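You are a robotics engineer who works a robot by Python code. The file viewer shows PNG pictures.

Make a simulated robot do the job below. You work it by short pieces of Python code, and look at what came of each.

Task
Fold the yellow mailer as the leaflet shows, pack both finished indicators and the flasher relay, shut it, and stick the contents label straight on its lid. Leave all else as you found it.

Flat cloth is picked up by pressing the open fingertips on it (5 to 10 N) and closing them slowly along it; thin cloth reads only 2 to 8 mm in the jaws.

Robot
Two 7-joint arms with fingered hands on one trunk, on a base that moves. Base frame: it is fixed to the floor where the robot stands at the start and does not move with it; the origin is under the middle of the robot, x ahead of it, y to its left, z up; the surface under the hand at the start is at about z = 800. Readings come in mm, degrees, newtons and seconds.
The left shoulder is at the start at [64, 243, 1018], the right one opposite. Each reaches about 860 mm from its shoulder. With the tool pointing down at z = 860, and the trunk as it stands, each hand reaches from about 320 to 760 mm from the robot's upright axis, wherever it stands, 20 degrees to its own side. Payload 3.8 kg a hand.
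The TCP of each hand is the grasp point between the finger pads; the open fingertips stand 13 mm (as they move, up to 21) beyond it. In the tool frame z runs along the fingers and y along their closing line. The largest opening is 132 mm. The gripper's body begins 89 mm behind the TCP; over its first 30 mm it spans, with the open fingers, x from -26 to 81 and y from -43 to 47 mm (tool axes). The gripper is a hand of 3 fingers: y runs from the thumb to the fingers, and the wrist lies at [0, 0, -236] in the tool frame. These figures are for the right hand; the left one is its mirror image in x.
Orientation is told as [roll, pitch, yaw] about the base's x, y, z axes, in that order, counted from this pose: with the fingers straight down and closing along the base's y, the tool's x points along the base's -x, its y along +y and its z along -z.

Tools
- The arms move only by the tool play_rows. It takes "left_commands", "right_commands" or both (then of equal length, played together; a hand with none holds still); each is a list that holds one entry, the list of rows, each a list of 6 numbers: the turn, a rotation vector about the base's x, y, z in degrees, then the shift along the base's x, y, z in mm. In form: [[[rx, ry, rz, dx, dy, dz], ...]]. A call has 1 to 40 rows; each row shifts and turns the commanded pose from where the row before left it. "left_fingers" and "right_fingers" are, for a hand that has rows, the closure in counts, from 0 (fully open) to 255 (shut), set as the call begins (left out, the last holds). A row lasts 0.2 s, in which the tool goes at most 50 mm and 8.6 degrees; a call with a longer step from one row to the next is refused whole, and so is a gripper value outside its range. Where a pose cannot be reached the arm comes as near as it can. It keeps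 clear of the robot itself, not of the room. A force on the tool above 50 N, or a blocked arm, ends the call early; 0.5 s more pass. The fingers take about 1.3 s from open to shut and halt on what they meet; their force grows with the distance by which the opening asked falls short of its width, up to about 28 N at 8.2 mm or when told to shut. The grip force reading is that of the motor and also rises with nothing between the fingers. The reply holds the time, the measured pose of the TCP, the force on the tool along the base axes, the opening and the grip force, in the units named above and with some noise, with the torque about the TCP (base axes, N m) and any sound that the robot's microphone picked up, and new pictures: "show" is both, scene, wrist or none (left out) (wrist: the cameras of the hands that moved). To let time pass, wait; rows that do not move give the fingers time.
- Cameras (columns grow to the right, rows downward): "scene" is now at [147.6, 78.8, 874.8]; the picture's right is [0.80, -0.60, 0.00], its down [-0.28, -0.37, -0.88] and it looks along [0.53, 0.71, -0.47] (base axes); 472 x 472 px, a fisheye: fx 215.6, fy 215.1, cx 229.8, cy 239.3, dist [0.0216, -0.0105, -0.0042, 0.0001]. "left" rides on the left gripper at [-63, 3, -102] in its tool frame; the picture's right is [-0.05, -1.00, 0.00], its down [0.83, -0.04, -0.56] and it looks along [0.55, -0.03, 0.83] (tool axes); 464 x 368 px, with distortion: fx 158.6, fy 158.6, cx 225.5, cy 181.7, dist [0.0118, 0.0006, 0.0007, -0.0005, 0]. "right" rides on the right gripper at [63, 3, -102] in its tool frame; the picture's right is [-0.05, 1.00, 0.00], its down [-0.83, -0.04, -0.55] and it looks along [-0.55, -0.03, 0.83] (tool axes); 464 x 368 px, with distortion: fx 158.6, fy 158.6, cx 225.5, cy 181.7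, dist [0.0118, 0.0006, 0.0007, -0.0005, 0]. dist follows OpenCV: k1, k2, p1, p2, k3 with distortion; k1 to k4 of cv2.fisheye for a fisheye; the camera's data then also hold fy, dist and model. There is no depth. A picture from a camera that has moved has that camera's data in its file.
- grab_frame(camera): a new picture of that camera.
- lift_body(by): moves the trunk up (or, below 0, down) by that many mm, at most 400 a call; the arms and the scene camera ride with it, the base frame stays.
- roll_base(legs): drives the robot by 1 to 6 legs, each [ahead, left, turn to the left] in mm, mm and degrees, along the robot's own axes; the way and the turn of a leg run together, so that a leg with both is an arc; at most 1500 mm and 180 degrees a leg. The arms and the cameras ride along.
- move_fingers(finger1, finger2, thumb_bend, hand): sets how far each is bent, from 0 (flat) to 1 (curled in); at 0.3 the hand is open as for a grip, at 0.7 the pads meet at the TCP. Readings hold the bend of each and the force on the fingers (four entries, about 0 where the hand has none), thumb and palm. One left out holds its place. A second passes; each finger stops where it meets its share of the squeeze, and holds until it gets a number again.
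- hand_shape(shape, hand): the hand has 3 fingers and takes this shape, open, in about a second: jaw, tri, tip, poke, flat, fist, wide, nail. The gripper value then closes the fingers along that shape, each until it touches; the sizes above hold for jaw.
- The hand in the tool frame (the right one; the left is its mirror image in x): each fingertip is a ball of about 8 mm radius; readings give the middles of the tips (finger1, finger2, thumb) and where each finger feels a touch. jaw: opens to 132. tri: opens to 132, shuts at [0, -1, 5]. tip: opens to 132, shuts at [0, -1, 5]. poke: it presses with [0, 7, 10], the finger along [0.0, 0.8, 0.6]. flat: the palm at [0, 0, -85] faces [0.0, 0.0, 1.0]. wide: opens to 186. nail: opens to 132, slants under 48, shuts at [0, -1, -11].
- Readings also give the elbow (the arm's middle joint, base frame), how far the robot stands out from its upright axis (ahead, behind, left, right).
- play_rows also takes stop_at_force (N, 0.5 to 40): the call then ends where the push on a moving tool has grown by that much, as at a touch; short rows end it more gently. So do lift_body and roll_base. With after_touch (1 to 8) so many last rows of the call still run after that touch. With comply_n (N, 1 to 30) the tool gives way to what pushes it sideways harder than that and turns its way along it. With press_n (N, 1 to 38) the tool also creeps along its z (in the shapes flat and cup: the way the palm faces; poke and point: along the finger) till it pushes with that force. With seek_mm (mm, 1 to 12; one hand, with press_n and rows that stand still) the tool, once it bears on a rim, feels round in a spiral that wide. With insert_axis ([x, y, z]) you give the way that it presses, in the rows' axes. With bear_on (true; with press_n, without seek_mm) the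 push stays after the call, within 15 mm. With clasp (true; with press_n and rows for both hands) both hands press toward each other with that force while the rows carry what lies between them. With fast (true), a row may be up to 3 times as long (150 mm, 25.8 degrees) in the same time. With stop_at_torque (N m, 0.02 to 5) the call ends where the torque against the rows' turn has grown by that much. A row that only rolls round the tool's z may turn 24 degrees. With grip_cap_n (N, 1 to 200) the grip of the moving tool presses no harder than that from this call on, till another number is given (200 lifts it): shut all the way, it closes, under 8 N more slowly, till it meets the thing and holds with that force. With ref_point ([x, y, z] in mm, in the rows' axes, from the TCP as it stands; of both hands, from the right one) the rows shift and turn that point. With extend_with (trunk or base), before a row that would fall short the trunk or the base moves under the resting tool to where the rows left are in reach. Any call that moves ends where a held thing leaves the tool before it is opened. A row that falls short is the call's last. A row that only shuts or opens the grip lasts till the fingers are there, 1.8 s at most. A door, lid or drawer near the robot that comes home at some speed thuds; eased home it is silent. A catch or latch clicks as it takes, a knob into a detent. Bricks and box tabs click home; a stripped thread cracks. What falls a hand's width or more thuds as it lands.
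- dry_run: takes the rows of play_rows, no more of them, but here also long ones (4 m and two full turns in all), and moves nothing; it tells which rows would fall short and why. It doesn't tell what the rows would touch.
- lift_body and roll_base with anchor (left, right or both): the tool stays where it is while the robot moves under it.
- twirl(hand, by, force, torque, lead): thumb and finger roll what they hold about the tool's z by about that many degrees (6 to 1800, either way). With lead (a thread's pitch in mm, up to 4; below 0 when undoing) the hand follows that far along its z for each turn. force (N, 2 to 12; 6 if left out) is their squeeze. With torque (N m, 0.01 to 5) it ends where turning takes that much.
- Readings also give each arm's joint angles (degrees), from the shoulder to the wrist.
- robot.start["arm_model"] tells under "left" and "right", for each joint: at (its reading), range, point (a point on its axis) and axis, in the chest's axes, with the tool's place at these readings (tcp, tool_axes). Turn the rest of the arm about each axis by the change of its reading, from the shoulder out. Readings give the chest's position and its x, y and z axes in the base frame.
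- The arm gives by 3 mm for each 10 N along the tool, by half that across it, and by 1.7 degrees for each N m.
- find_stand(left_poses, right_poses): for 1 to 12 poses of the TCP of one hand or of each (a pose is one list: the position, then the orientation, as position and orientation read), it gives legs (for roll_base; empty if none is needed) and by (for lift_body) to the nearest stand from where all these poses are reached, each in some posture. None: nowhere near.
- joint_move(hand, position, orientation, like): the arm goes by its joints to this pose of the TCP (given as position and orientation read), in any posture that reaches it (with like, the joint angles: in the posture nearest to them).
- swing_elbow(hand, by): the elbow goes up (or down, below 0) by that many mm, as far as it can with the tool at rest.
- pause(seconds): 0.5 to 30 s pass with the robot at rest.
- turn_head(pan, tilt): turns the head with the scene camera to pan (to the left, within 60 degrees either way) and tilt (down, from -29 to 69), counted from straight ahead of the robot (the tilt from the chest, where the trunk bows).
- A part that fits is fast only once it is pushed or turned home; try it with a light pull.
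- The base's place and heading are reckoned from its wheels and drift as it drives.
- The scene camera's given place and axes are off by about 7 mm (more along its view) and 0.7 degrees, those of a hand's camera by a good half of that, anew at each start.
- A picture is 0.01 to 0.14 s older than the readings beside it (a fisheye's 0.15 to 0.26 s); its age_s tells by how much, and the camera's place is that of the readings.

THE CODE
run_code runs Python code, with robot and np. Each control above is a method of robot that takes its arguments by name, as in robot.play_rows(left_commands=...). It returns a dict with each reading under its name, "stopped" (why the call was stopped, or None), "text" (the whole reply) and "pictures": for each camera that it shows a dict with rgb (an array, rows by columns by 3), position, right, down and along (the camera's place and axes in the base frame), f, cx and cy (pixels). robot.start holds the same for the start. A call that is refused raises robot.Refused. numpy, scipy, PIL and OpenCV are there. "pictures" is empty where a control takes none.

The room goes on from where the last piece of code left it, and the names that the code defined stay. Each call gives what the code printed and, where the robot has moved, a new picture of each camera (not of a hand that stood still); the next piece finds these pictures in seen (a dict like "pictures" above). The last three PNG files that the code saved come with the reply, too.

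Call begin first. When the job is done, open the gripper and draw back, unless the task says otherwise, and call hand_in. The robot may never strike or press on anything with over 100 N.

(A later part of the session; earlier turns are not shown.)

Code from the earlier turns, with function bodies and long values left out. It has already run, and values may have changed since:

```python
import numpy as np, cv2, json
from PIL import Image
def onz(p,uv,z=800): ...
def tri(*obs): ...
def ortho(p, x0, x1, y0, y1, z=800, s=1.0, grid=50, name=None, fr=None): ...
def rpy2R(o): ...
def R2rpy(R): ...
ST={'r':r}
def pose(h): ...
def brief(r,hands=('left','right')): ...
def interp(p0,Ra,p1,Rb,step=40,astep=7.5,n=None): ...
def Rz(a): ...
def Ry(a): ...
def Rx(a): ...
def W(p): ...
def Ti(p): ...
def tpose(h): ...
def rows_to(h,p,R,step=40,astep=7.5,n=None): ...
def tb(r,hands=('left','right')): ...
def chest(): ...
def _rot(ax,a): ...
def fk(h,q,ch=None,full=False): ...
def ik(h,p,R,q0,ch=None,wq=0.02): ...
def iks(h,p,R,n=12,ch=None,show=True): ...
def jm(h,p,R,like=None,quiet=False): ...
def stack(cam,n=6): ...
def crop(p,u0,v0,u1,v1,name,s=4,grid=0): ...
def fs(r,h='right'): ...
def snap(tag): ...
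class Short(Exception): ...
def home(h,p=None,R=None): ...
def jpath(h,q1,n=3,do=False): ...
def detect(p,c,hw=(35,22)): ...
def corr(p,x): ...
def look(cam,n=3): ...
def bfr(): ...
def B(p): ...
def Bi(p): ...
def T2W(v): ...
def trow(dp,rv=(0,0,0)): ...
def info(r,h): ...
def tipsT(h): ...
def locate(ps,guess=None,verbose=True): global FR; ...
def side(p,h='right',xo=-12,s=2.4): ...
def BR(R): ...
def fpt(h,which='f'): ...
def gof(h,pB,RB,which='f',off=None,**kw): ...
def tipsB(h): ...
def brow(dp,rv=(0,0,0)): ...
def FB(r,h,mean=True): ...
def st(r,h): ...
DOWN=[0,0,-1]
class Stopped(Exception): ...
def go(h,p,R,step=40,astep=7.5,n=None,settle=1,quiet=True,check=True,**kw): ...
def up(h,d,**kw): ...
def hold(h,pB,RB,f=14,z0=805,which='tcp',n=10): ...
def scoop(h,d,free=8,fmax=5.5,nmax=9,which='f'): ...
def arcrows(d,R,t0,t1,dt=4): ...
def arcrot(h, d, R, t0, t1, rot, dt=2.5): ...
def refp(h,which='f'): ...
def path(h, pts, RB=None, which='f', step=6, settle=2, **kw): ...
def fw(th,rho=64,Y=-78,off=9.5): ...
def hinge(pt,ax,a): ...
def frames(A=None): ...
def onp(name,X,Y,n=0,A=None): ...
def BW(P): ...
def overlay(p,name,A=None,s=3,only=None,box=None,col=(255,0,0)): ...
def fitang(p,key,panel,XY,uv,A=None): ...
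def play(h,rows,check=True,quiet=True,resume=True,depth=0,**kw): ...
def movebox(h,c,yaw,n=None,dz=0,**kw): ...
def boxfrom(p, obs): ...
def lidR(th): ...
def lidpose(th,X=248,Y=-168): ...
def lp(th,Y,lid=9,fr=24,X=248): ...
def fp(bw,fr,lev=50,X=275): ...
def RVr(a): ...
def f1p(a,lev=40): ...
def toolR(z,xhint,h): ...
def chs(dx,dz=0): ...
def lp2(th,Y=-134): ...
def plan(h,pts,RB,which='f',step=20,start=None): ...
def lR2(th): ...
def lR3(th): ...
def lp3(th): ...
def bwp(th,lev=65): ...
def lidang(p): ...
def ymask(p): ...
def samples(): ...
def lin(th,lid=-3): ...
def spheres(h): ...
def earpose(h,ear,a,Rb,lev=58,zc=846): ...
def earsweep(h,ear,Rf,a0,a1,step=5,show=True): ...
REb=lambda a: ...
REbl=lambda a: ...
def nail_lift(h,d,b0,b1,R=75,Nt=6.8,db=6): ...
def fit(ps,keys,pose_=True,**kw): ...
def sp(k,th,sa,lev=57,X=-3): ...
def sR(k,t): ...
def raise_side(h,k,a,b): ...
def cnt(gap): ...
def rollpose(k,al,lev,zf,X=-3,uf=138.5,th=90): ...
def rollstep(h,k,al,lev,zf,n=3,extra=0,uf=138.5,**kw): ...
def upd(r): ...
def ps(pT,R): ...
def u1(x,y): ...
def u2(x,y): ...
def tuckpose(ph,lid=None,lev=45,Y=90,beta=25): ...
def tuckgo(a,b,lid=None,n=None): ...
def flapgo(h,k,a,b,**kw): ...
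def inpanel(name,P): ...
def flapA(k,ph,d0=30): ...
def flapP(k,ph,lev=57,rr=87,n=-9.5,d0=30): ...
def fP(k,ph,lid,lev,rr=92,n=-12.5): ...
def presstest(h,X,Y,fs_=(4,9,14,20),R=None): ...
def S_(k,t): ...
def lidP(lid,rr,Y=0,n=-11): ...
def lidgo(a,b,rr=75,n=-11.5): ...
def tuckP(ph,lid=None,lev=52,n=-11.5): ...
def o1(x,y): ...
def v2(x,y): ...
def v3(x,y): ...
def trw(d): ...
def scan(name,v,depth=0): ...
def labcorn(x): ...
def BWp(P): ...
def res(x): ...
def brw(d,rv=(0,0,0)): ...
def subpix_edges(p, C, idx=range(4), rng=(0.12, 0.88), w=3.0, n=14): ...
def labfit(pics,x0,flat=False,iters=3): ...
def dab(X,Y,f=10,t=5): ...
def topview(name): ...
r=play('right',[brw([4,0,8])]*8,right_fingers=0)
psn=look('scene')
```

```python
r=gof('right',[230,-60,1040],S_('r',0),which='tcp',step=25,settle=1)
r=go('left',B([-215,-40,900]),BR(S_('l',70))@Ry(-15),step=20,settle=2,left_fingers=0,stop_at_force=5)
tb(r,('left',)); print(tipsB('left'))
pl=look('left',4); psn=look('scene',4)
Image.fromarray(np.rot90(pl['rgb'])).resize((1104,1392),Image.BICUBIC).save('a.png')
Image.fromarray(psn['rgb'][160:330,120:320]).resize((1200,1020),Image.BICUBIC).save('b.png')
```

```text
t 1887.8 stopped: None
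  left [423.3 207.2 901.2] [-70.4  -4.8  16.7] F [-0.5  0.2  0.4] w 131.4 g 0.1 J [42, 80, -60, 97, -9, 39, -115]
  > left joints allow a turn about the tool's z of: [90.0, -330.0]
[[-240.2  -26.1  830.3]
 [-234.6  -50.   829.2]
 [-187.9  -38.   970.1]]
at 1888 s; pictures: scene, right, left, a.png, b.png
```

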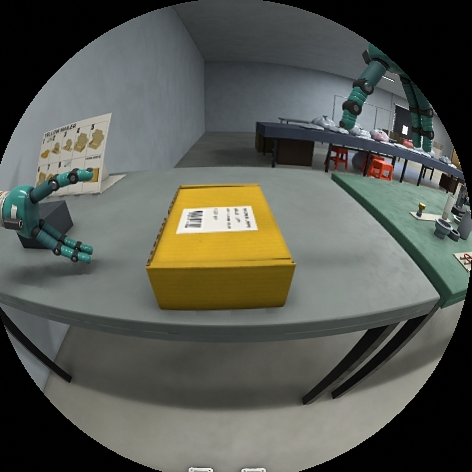

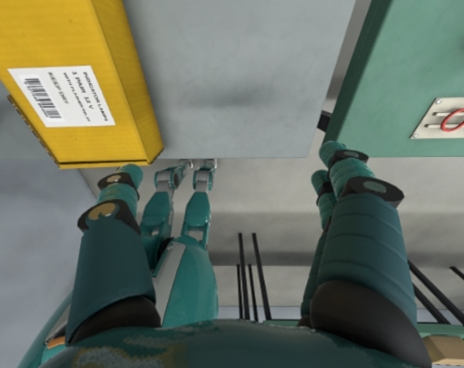

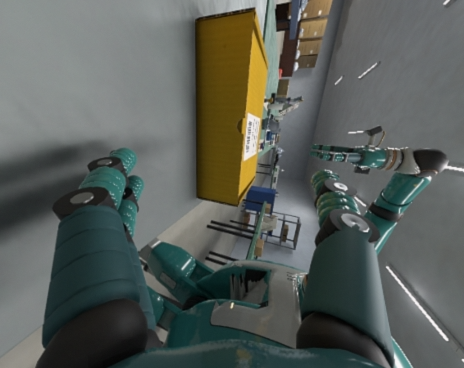

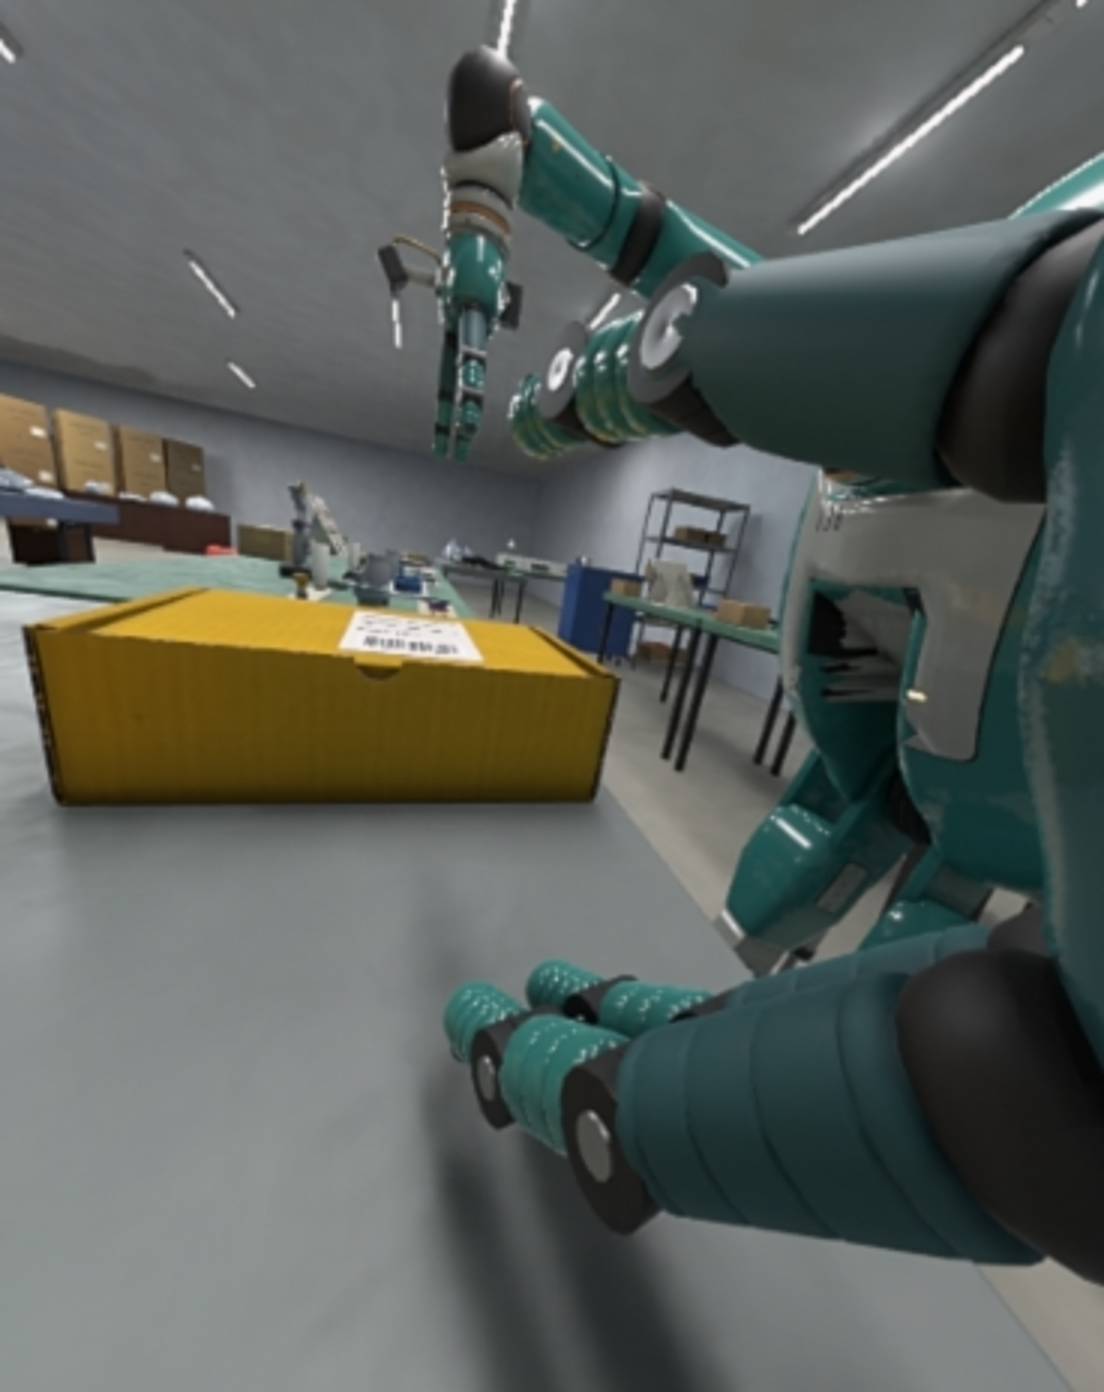

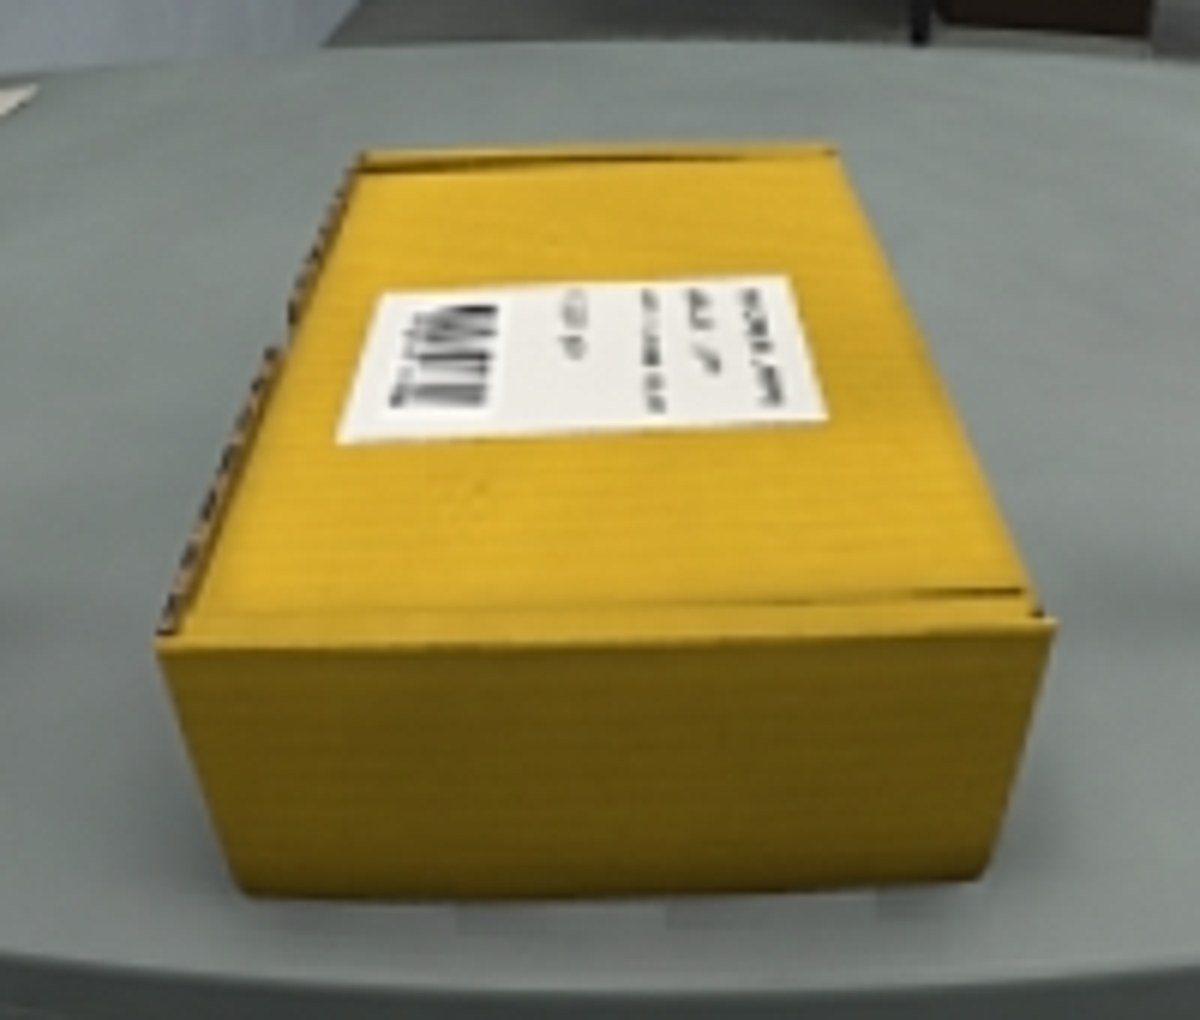

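```python
r=go('left',B([-300,-60,1020]),BR(S_('l',64)),step=25,settle=1)
r=play('right',[[0]*6]*2,right_fingers=150)
def spine(Y):
    r=gof('right',[0,Y,960],S_('r',-14),which='t',step=25,settle=1)
    r=gof('right',[0,Y,900],S_('r',-14),which='t',step=10,settle=2,stop_at_force=3); st(r,'right')
    r=play('right',[brw([0,0,-1])]*14,stop_at_force=1.5); st(r,'right')
    for f in (6,13):
        r=play('right',[[0]*6]*6,press_n=f,insert_axis=DOWN); st(r,'right')
    r=play('right',[brw([0,0,4])]*6+[brw([0,0,10])]*5)
spine(-123.5)
psn=look('scene',4)
Image.fromarray(psn['rgb'][100:330,120:320]).resize((1000,1150),Image.BICUBIC).save('b.png')
```

```text
R tips [[69.3, -112.5, 914.3], [69.3, -136.6, 915.2], [0.6, -124.8, 898.8]] F [ 0.1  0.  -0.3] ff [0.0, 0.0, 0.1, 0.0, 0.0, 0.1] touch None |  []
R tips [[67.2, -111.2, 908.0], [67.3, -135.3, 909.0], [-1.5, -123.5, 892.6]] F [-0.1  0.4  2.3] ff [0.0, 0.0, 0.0, 0.1, 2.0, 0.1] touch [None, None, [1.5, -39.8, 13.5]] | stopped in row 11 (right hand): the forc []
R tips [[68.0, -111.5, 906.1], [68.0, -135.6, 907.0], [-0.8, -123.8, 891.0]] F [ 0.7 -0.4  4.6] ff [0.0, 0.0, 0.0, 0.0, 5.6, 0.0] touch [None, None, [0.7, -39.1, 13.3]] |  []
R tips [[67.6, -111.5, 905.6], [67.6, -135.6, 906.4], [-1.0, -122.9, 890.7]] F [ 0.9  0.3 11.7] ff [0.1, 0.0, 0.1, 0.0, 13.7, 0.0] touch [None, None, [1.4, -39.9, 14.1]] |  []
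at 1905 s; pictures: scene, right, left, b.png
```

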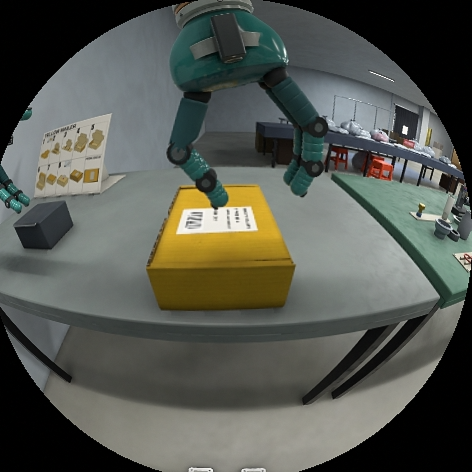

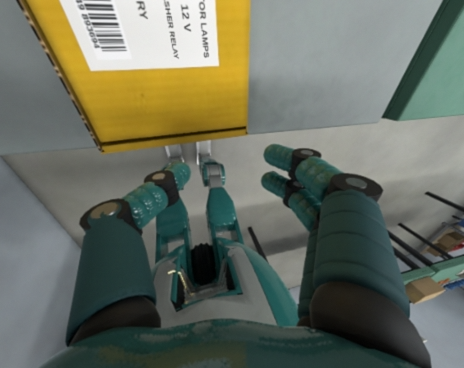

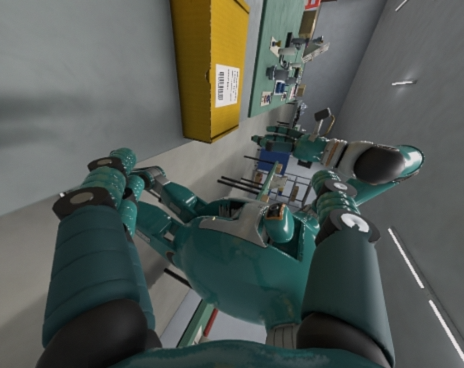

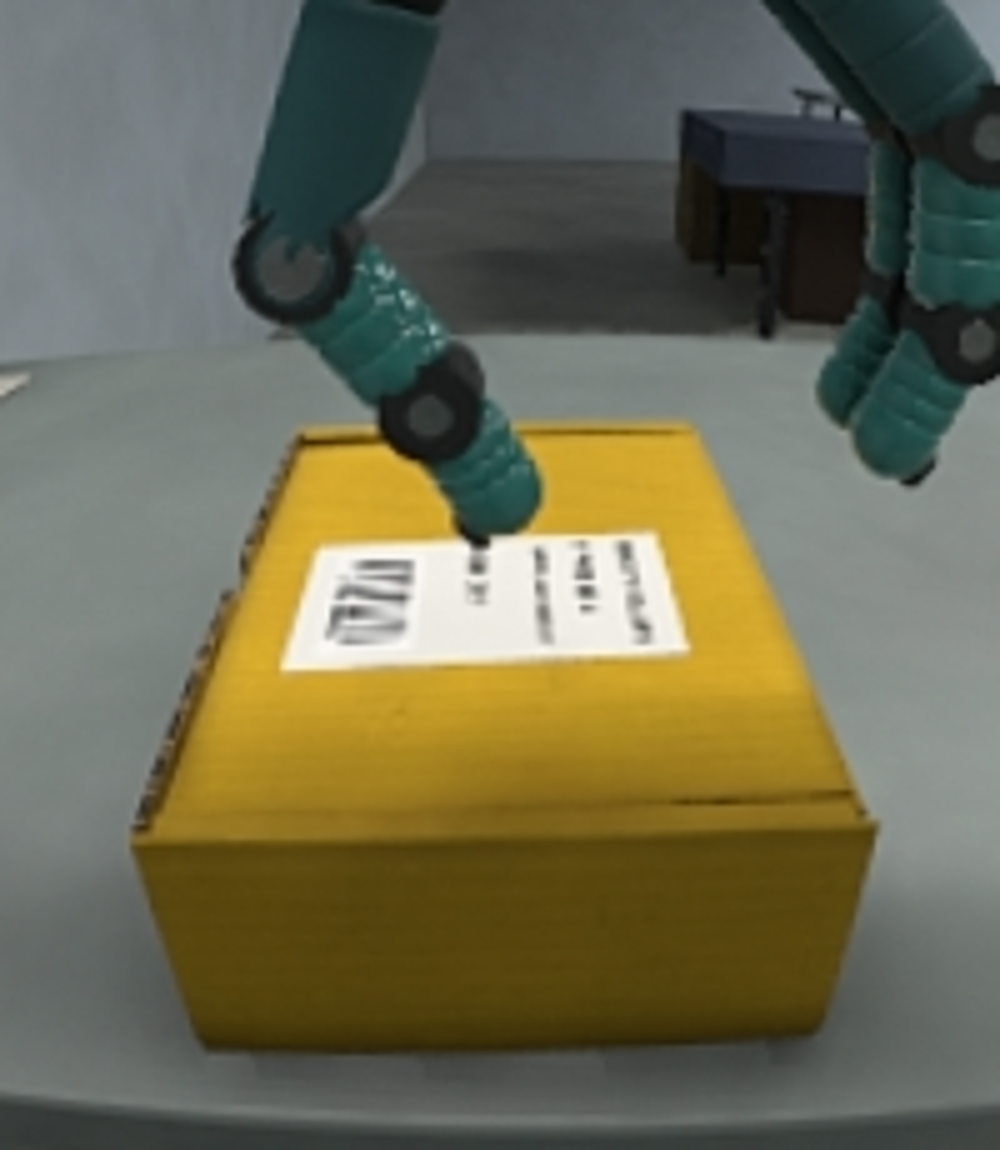

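```python
Rs=S_('r',-14)@Ry(8)
def spine(Y,Rs):
    r=gof('right',[0,Y,960],Rs,which='t',step=25,settle=1)
    r=gof('right',[0,Y,900],Rs,which='t',step=10,settle=2,stop_at_force=3); st(r,'right')
    r=play('right',[brw([0,0,-1])]*14,stop_at_force=1.5); st(r,'right')
    for f in (6,13):
        r=play('right',[[0]*6]*6,press_n=f,insert_axis=DOWN); st(r,'right')
    r=play('right',[brw([0,0,4])]*6+[brw([0,0,10])]*5)
R=BR(Rs); q,e,ea=ik('right',B([0,123,885])-R@fpt('right','t'),R,ST['r']['right_joint angles']); print(np.round(q),e,ea)
if e<1 and q[3]>20: spine(123,Rs)
psn=look('scene',4)
Image.fromarray(psn['rgb'][100:330,120:320]).resize((1000,1150),Image.BICUBIC).save('b.png')
```

```text
[ 102.   -1. -108.   12.  -72.   79.  -60.] 2.40164432563838 1.0874891828989743
at 1905 s; pictures: b.png
```

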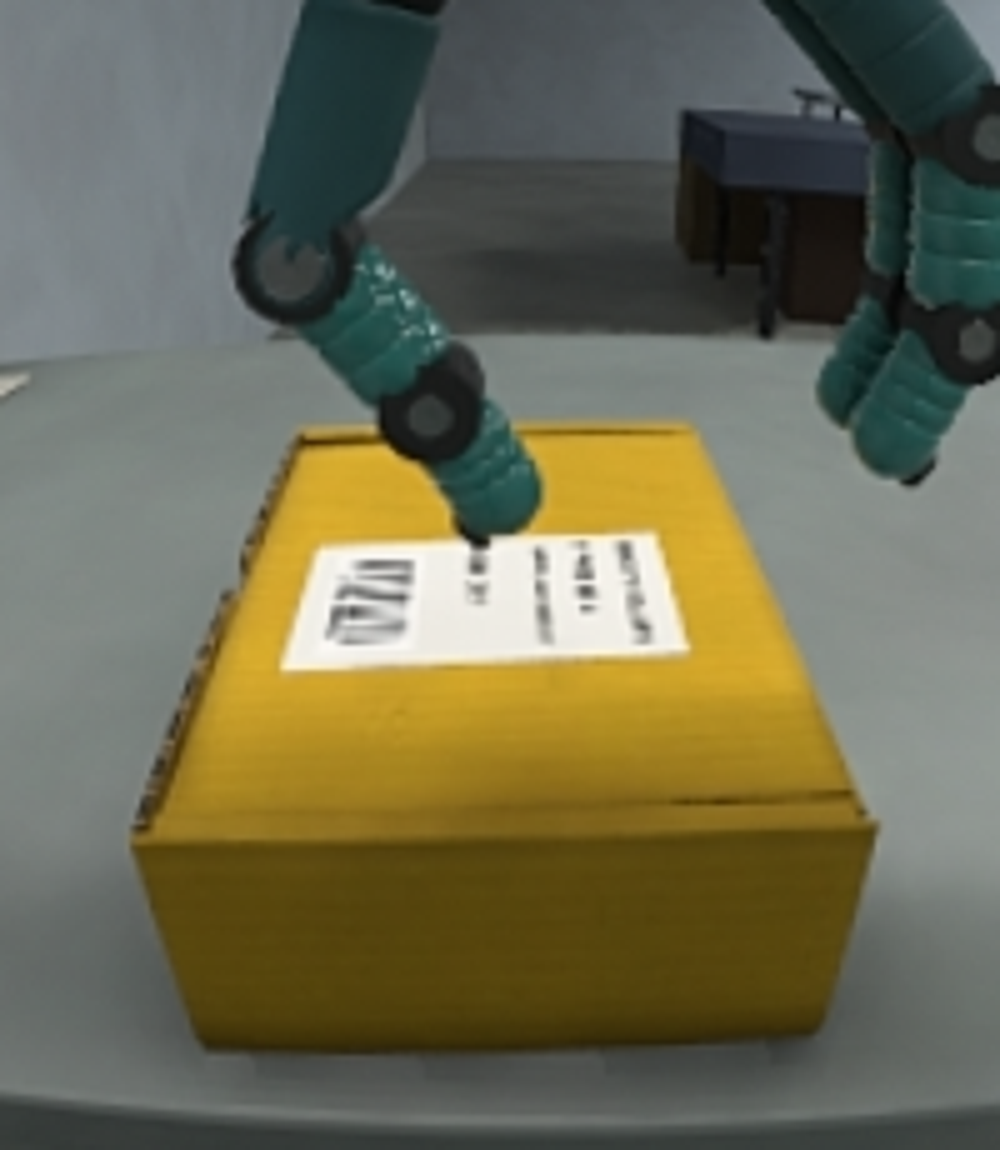

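```python
Rs=S_('r',-12)@Ry(24)
R=BR(Rs); q,e,ea=ik('right',B([0,123,885])-R@fpt('right','t'),R,ST['r']['right_joint angles']); print(np.round(q),e,ea)
if e<1 and q[3]>25: spine(123,Rs)
psn=look('scene',4)
Image.fromarray(psn['rgb'][100:330,120:320]).resize((1000,1150),Image.BICUBIC).save('b.png')
```

```text
[ 112.   16. -118.   59.  -84.   57.  -27.] 0.009972867755633472 0.003055001722230851
R tips [[68.4, 131.7, 917.6], [70.6, 109.4, 908.9], [-0.8, 120.8, 900.0]] F [-0.2  0.  -0.2] ff [0.1, 0.1, 0.1, 0.1, 0.0, 0.0] touch None |  []
R tips [[68.2, 131.9, 908.7], [70.4, 109.6, 899.9], [-0.4, 120.7, 889.9]] F [ 0.5 -1.4  0.3] ff [0.0, 0.1, 0.0, 0.1, 0.5, 0.0] touch [None, None, [-2.2, -41.2, 14.0]] | stopped in row 11 (right hand): the forc []
R tips [[67.0, 132.2, 908.0], [69.1, 109.8, 899.2], [-0.7, 120.6, 890.7]] F [-0.2 -0.6  5.6] ff [0.0, 0.0, 0.1, 0.0, 6.7, 0.1] touch [None, None, [-2.3, -38.6, 13.2]] |  []
R tips [[68.0, 132.4, 908.5], [70.1, 110.1, 899.6], [-0.2, 119.9, 891.7]] F [ 0.7 -2.  11.4] ff [0.0, 0.0, 0.0, 0.0, 13.3, 0.0] touch [None, None, [-2.1, -38.7, 13.0]] |  []
at 1920 s; pictures: scene, right, b.png
```

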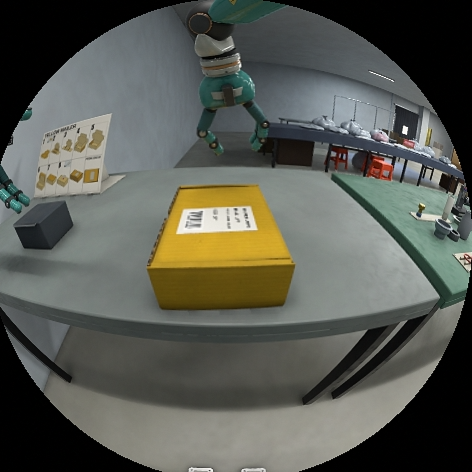

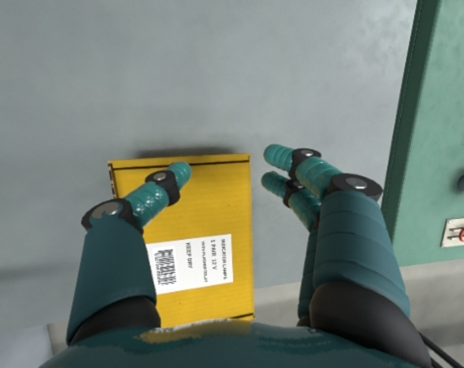

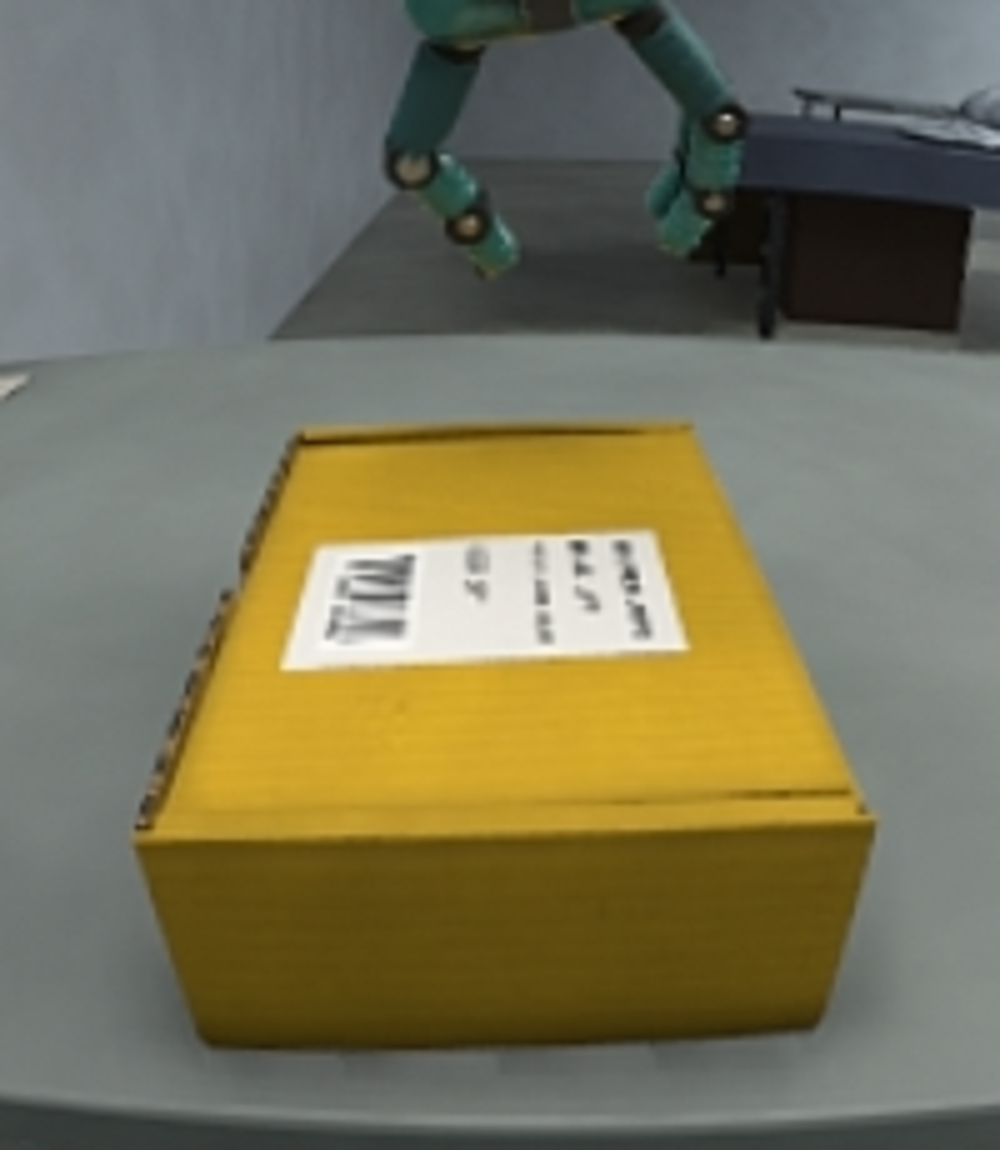

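```python
r=play('right',[brw([0,-10,6])]*6,right_fingers=0)
pr=topview('a.png')
LX=labfit([(pr,range(4))],[-3.5,-18.5,879.0,0,-1.5,0,113.6,76],flat=True)
r=gof('right',[240,-110,1070],S_('r',0),which='tcp',step=25,settle=1)
r=upd(robot.roll_base(legs=[[-170,0,0]]))
r=upd(robot.pause(seconds=8)); tb(r,('left','right'))
r=upd(robot.turn_head(pan=12,tilt=28))
psn=look('scene',4)
Image.fromarray(psn['rgb']).resize((1100,1100),Image.BICUBIC).save('b.png')
Image.fromarray(robot.start['pictures']['scene']['rgb'] if 'pictures' in robot.start and robot.start['pictures'] else psn['rgb']).resize((944,944),Image.BICUBIC).save('c.png')
```

```text
n 56 rms 0.07 pose [-5.5, -16.7, 879.0, 0.0, -1.5, 0.0, 114.7, 76.6]
[[-62.8  21.5 877.5]
 [ 51.8  21.6 880.5]
 [ 51.9 -55.  880.5]
 [-62.8 -55.  877.5]]
t 1935.9 stopped: None
  left [ 228.5  290.8 1020.1] [-64.2   0.1   3.1] F [ 1.2 -0.6  0.3] w 131.4 g 0.0 J [55, 91, -61, 88, -16, 71, -100]
  right [ 206.5 -252.5 1070.6] [   0.     0.3 -177.1] F [ 0.   0.6 -0.7] w 131.7 g 0.0 J [128, 76, -110, 112, -63, 76, -41]
at 1937 s; pictures: scene, right, left, a.png, b.png, c.png
```

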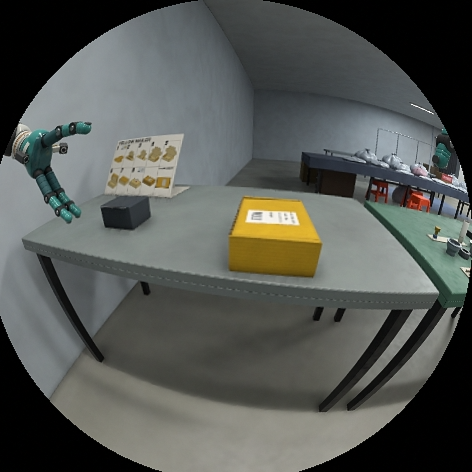

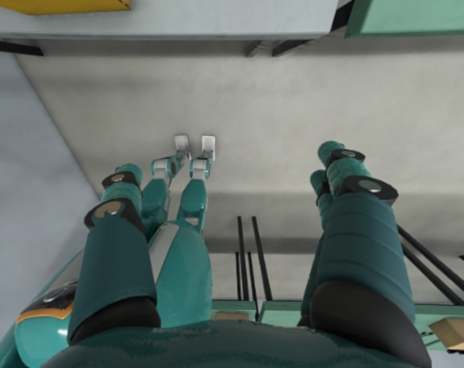

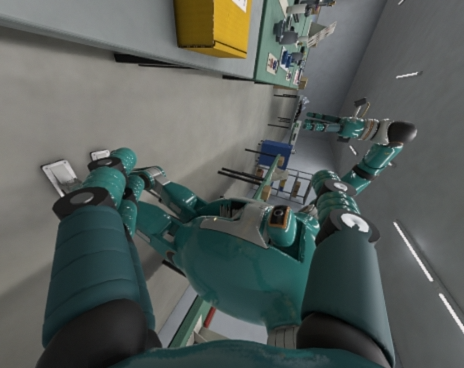

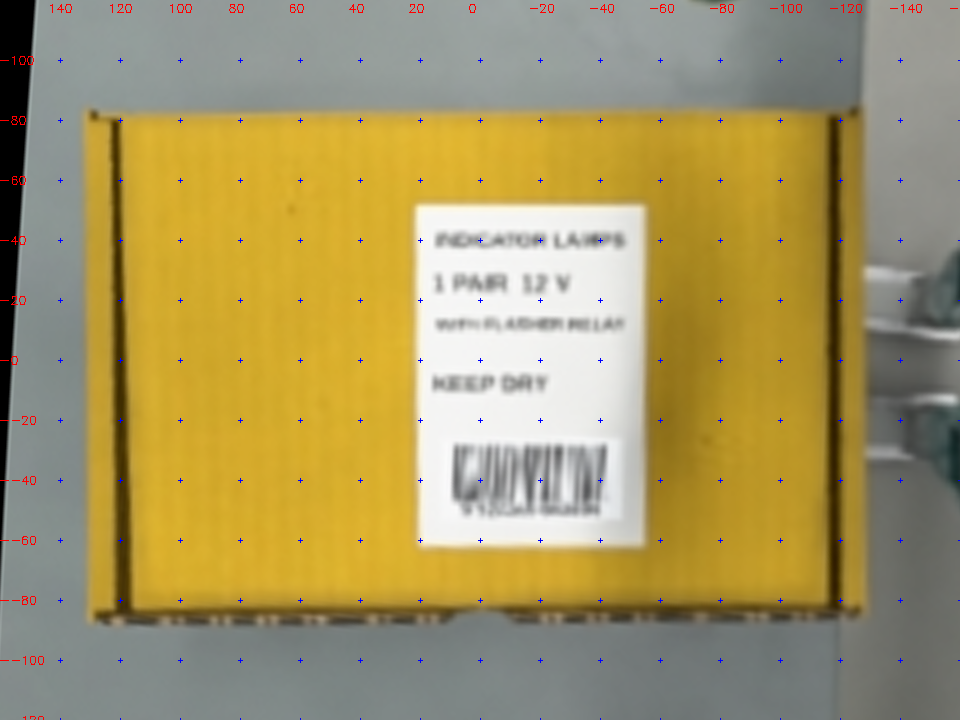

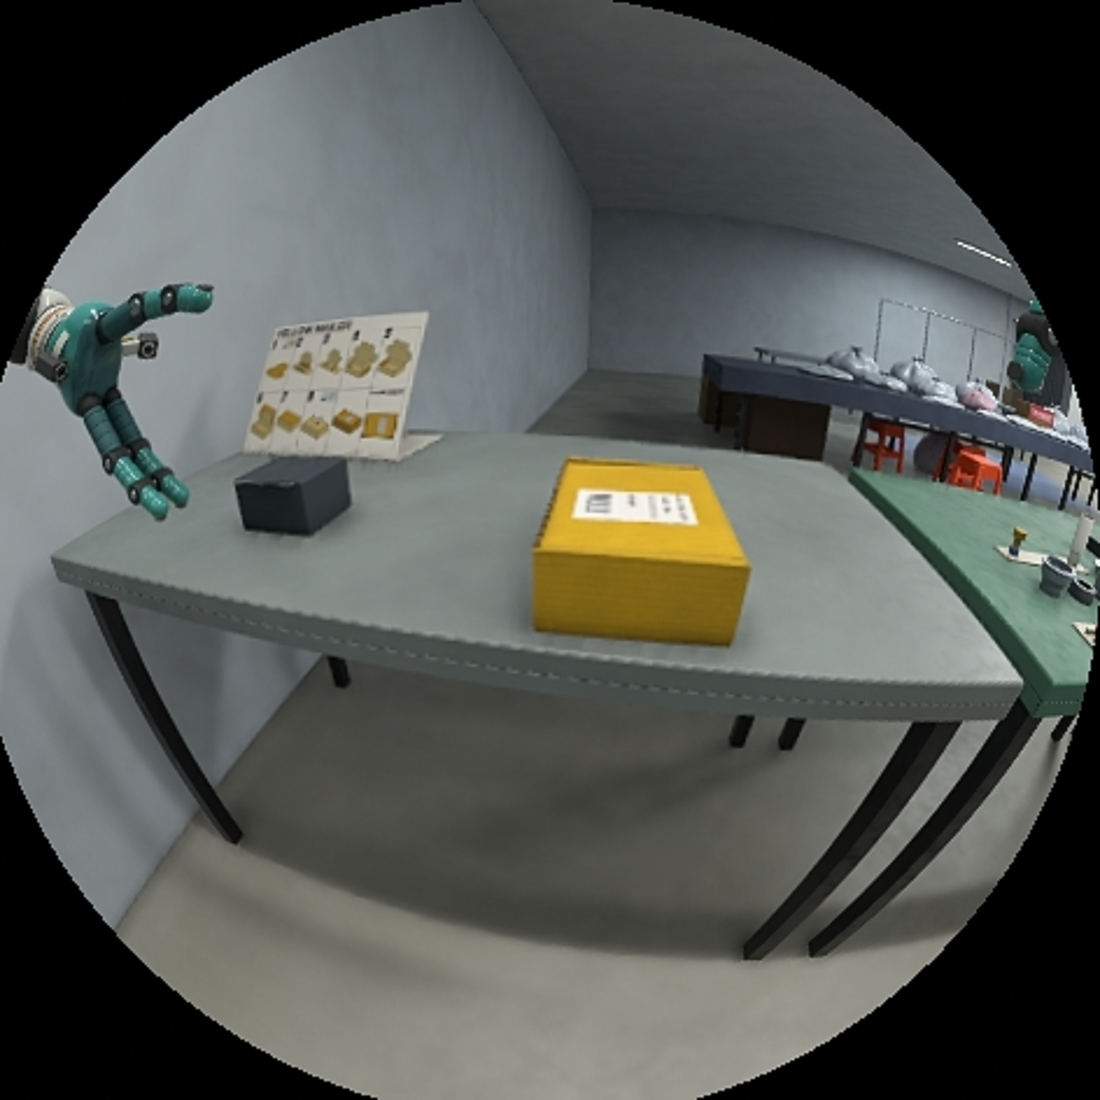

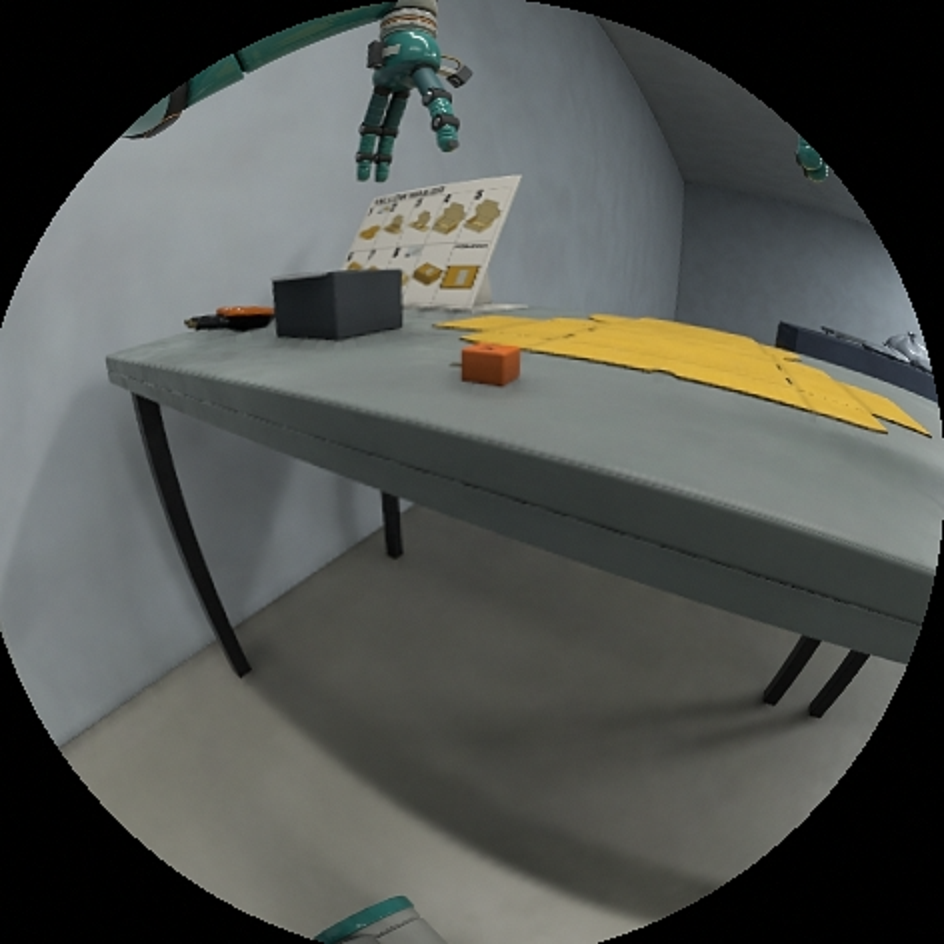

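Request:
hand_in()

```text
Handed in.
```

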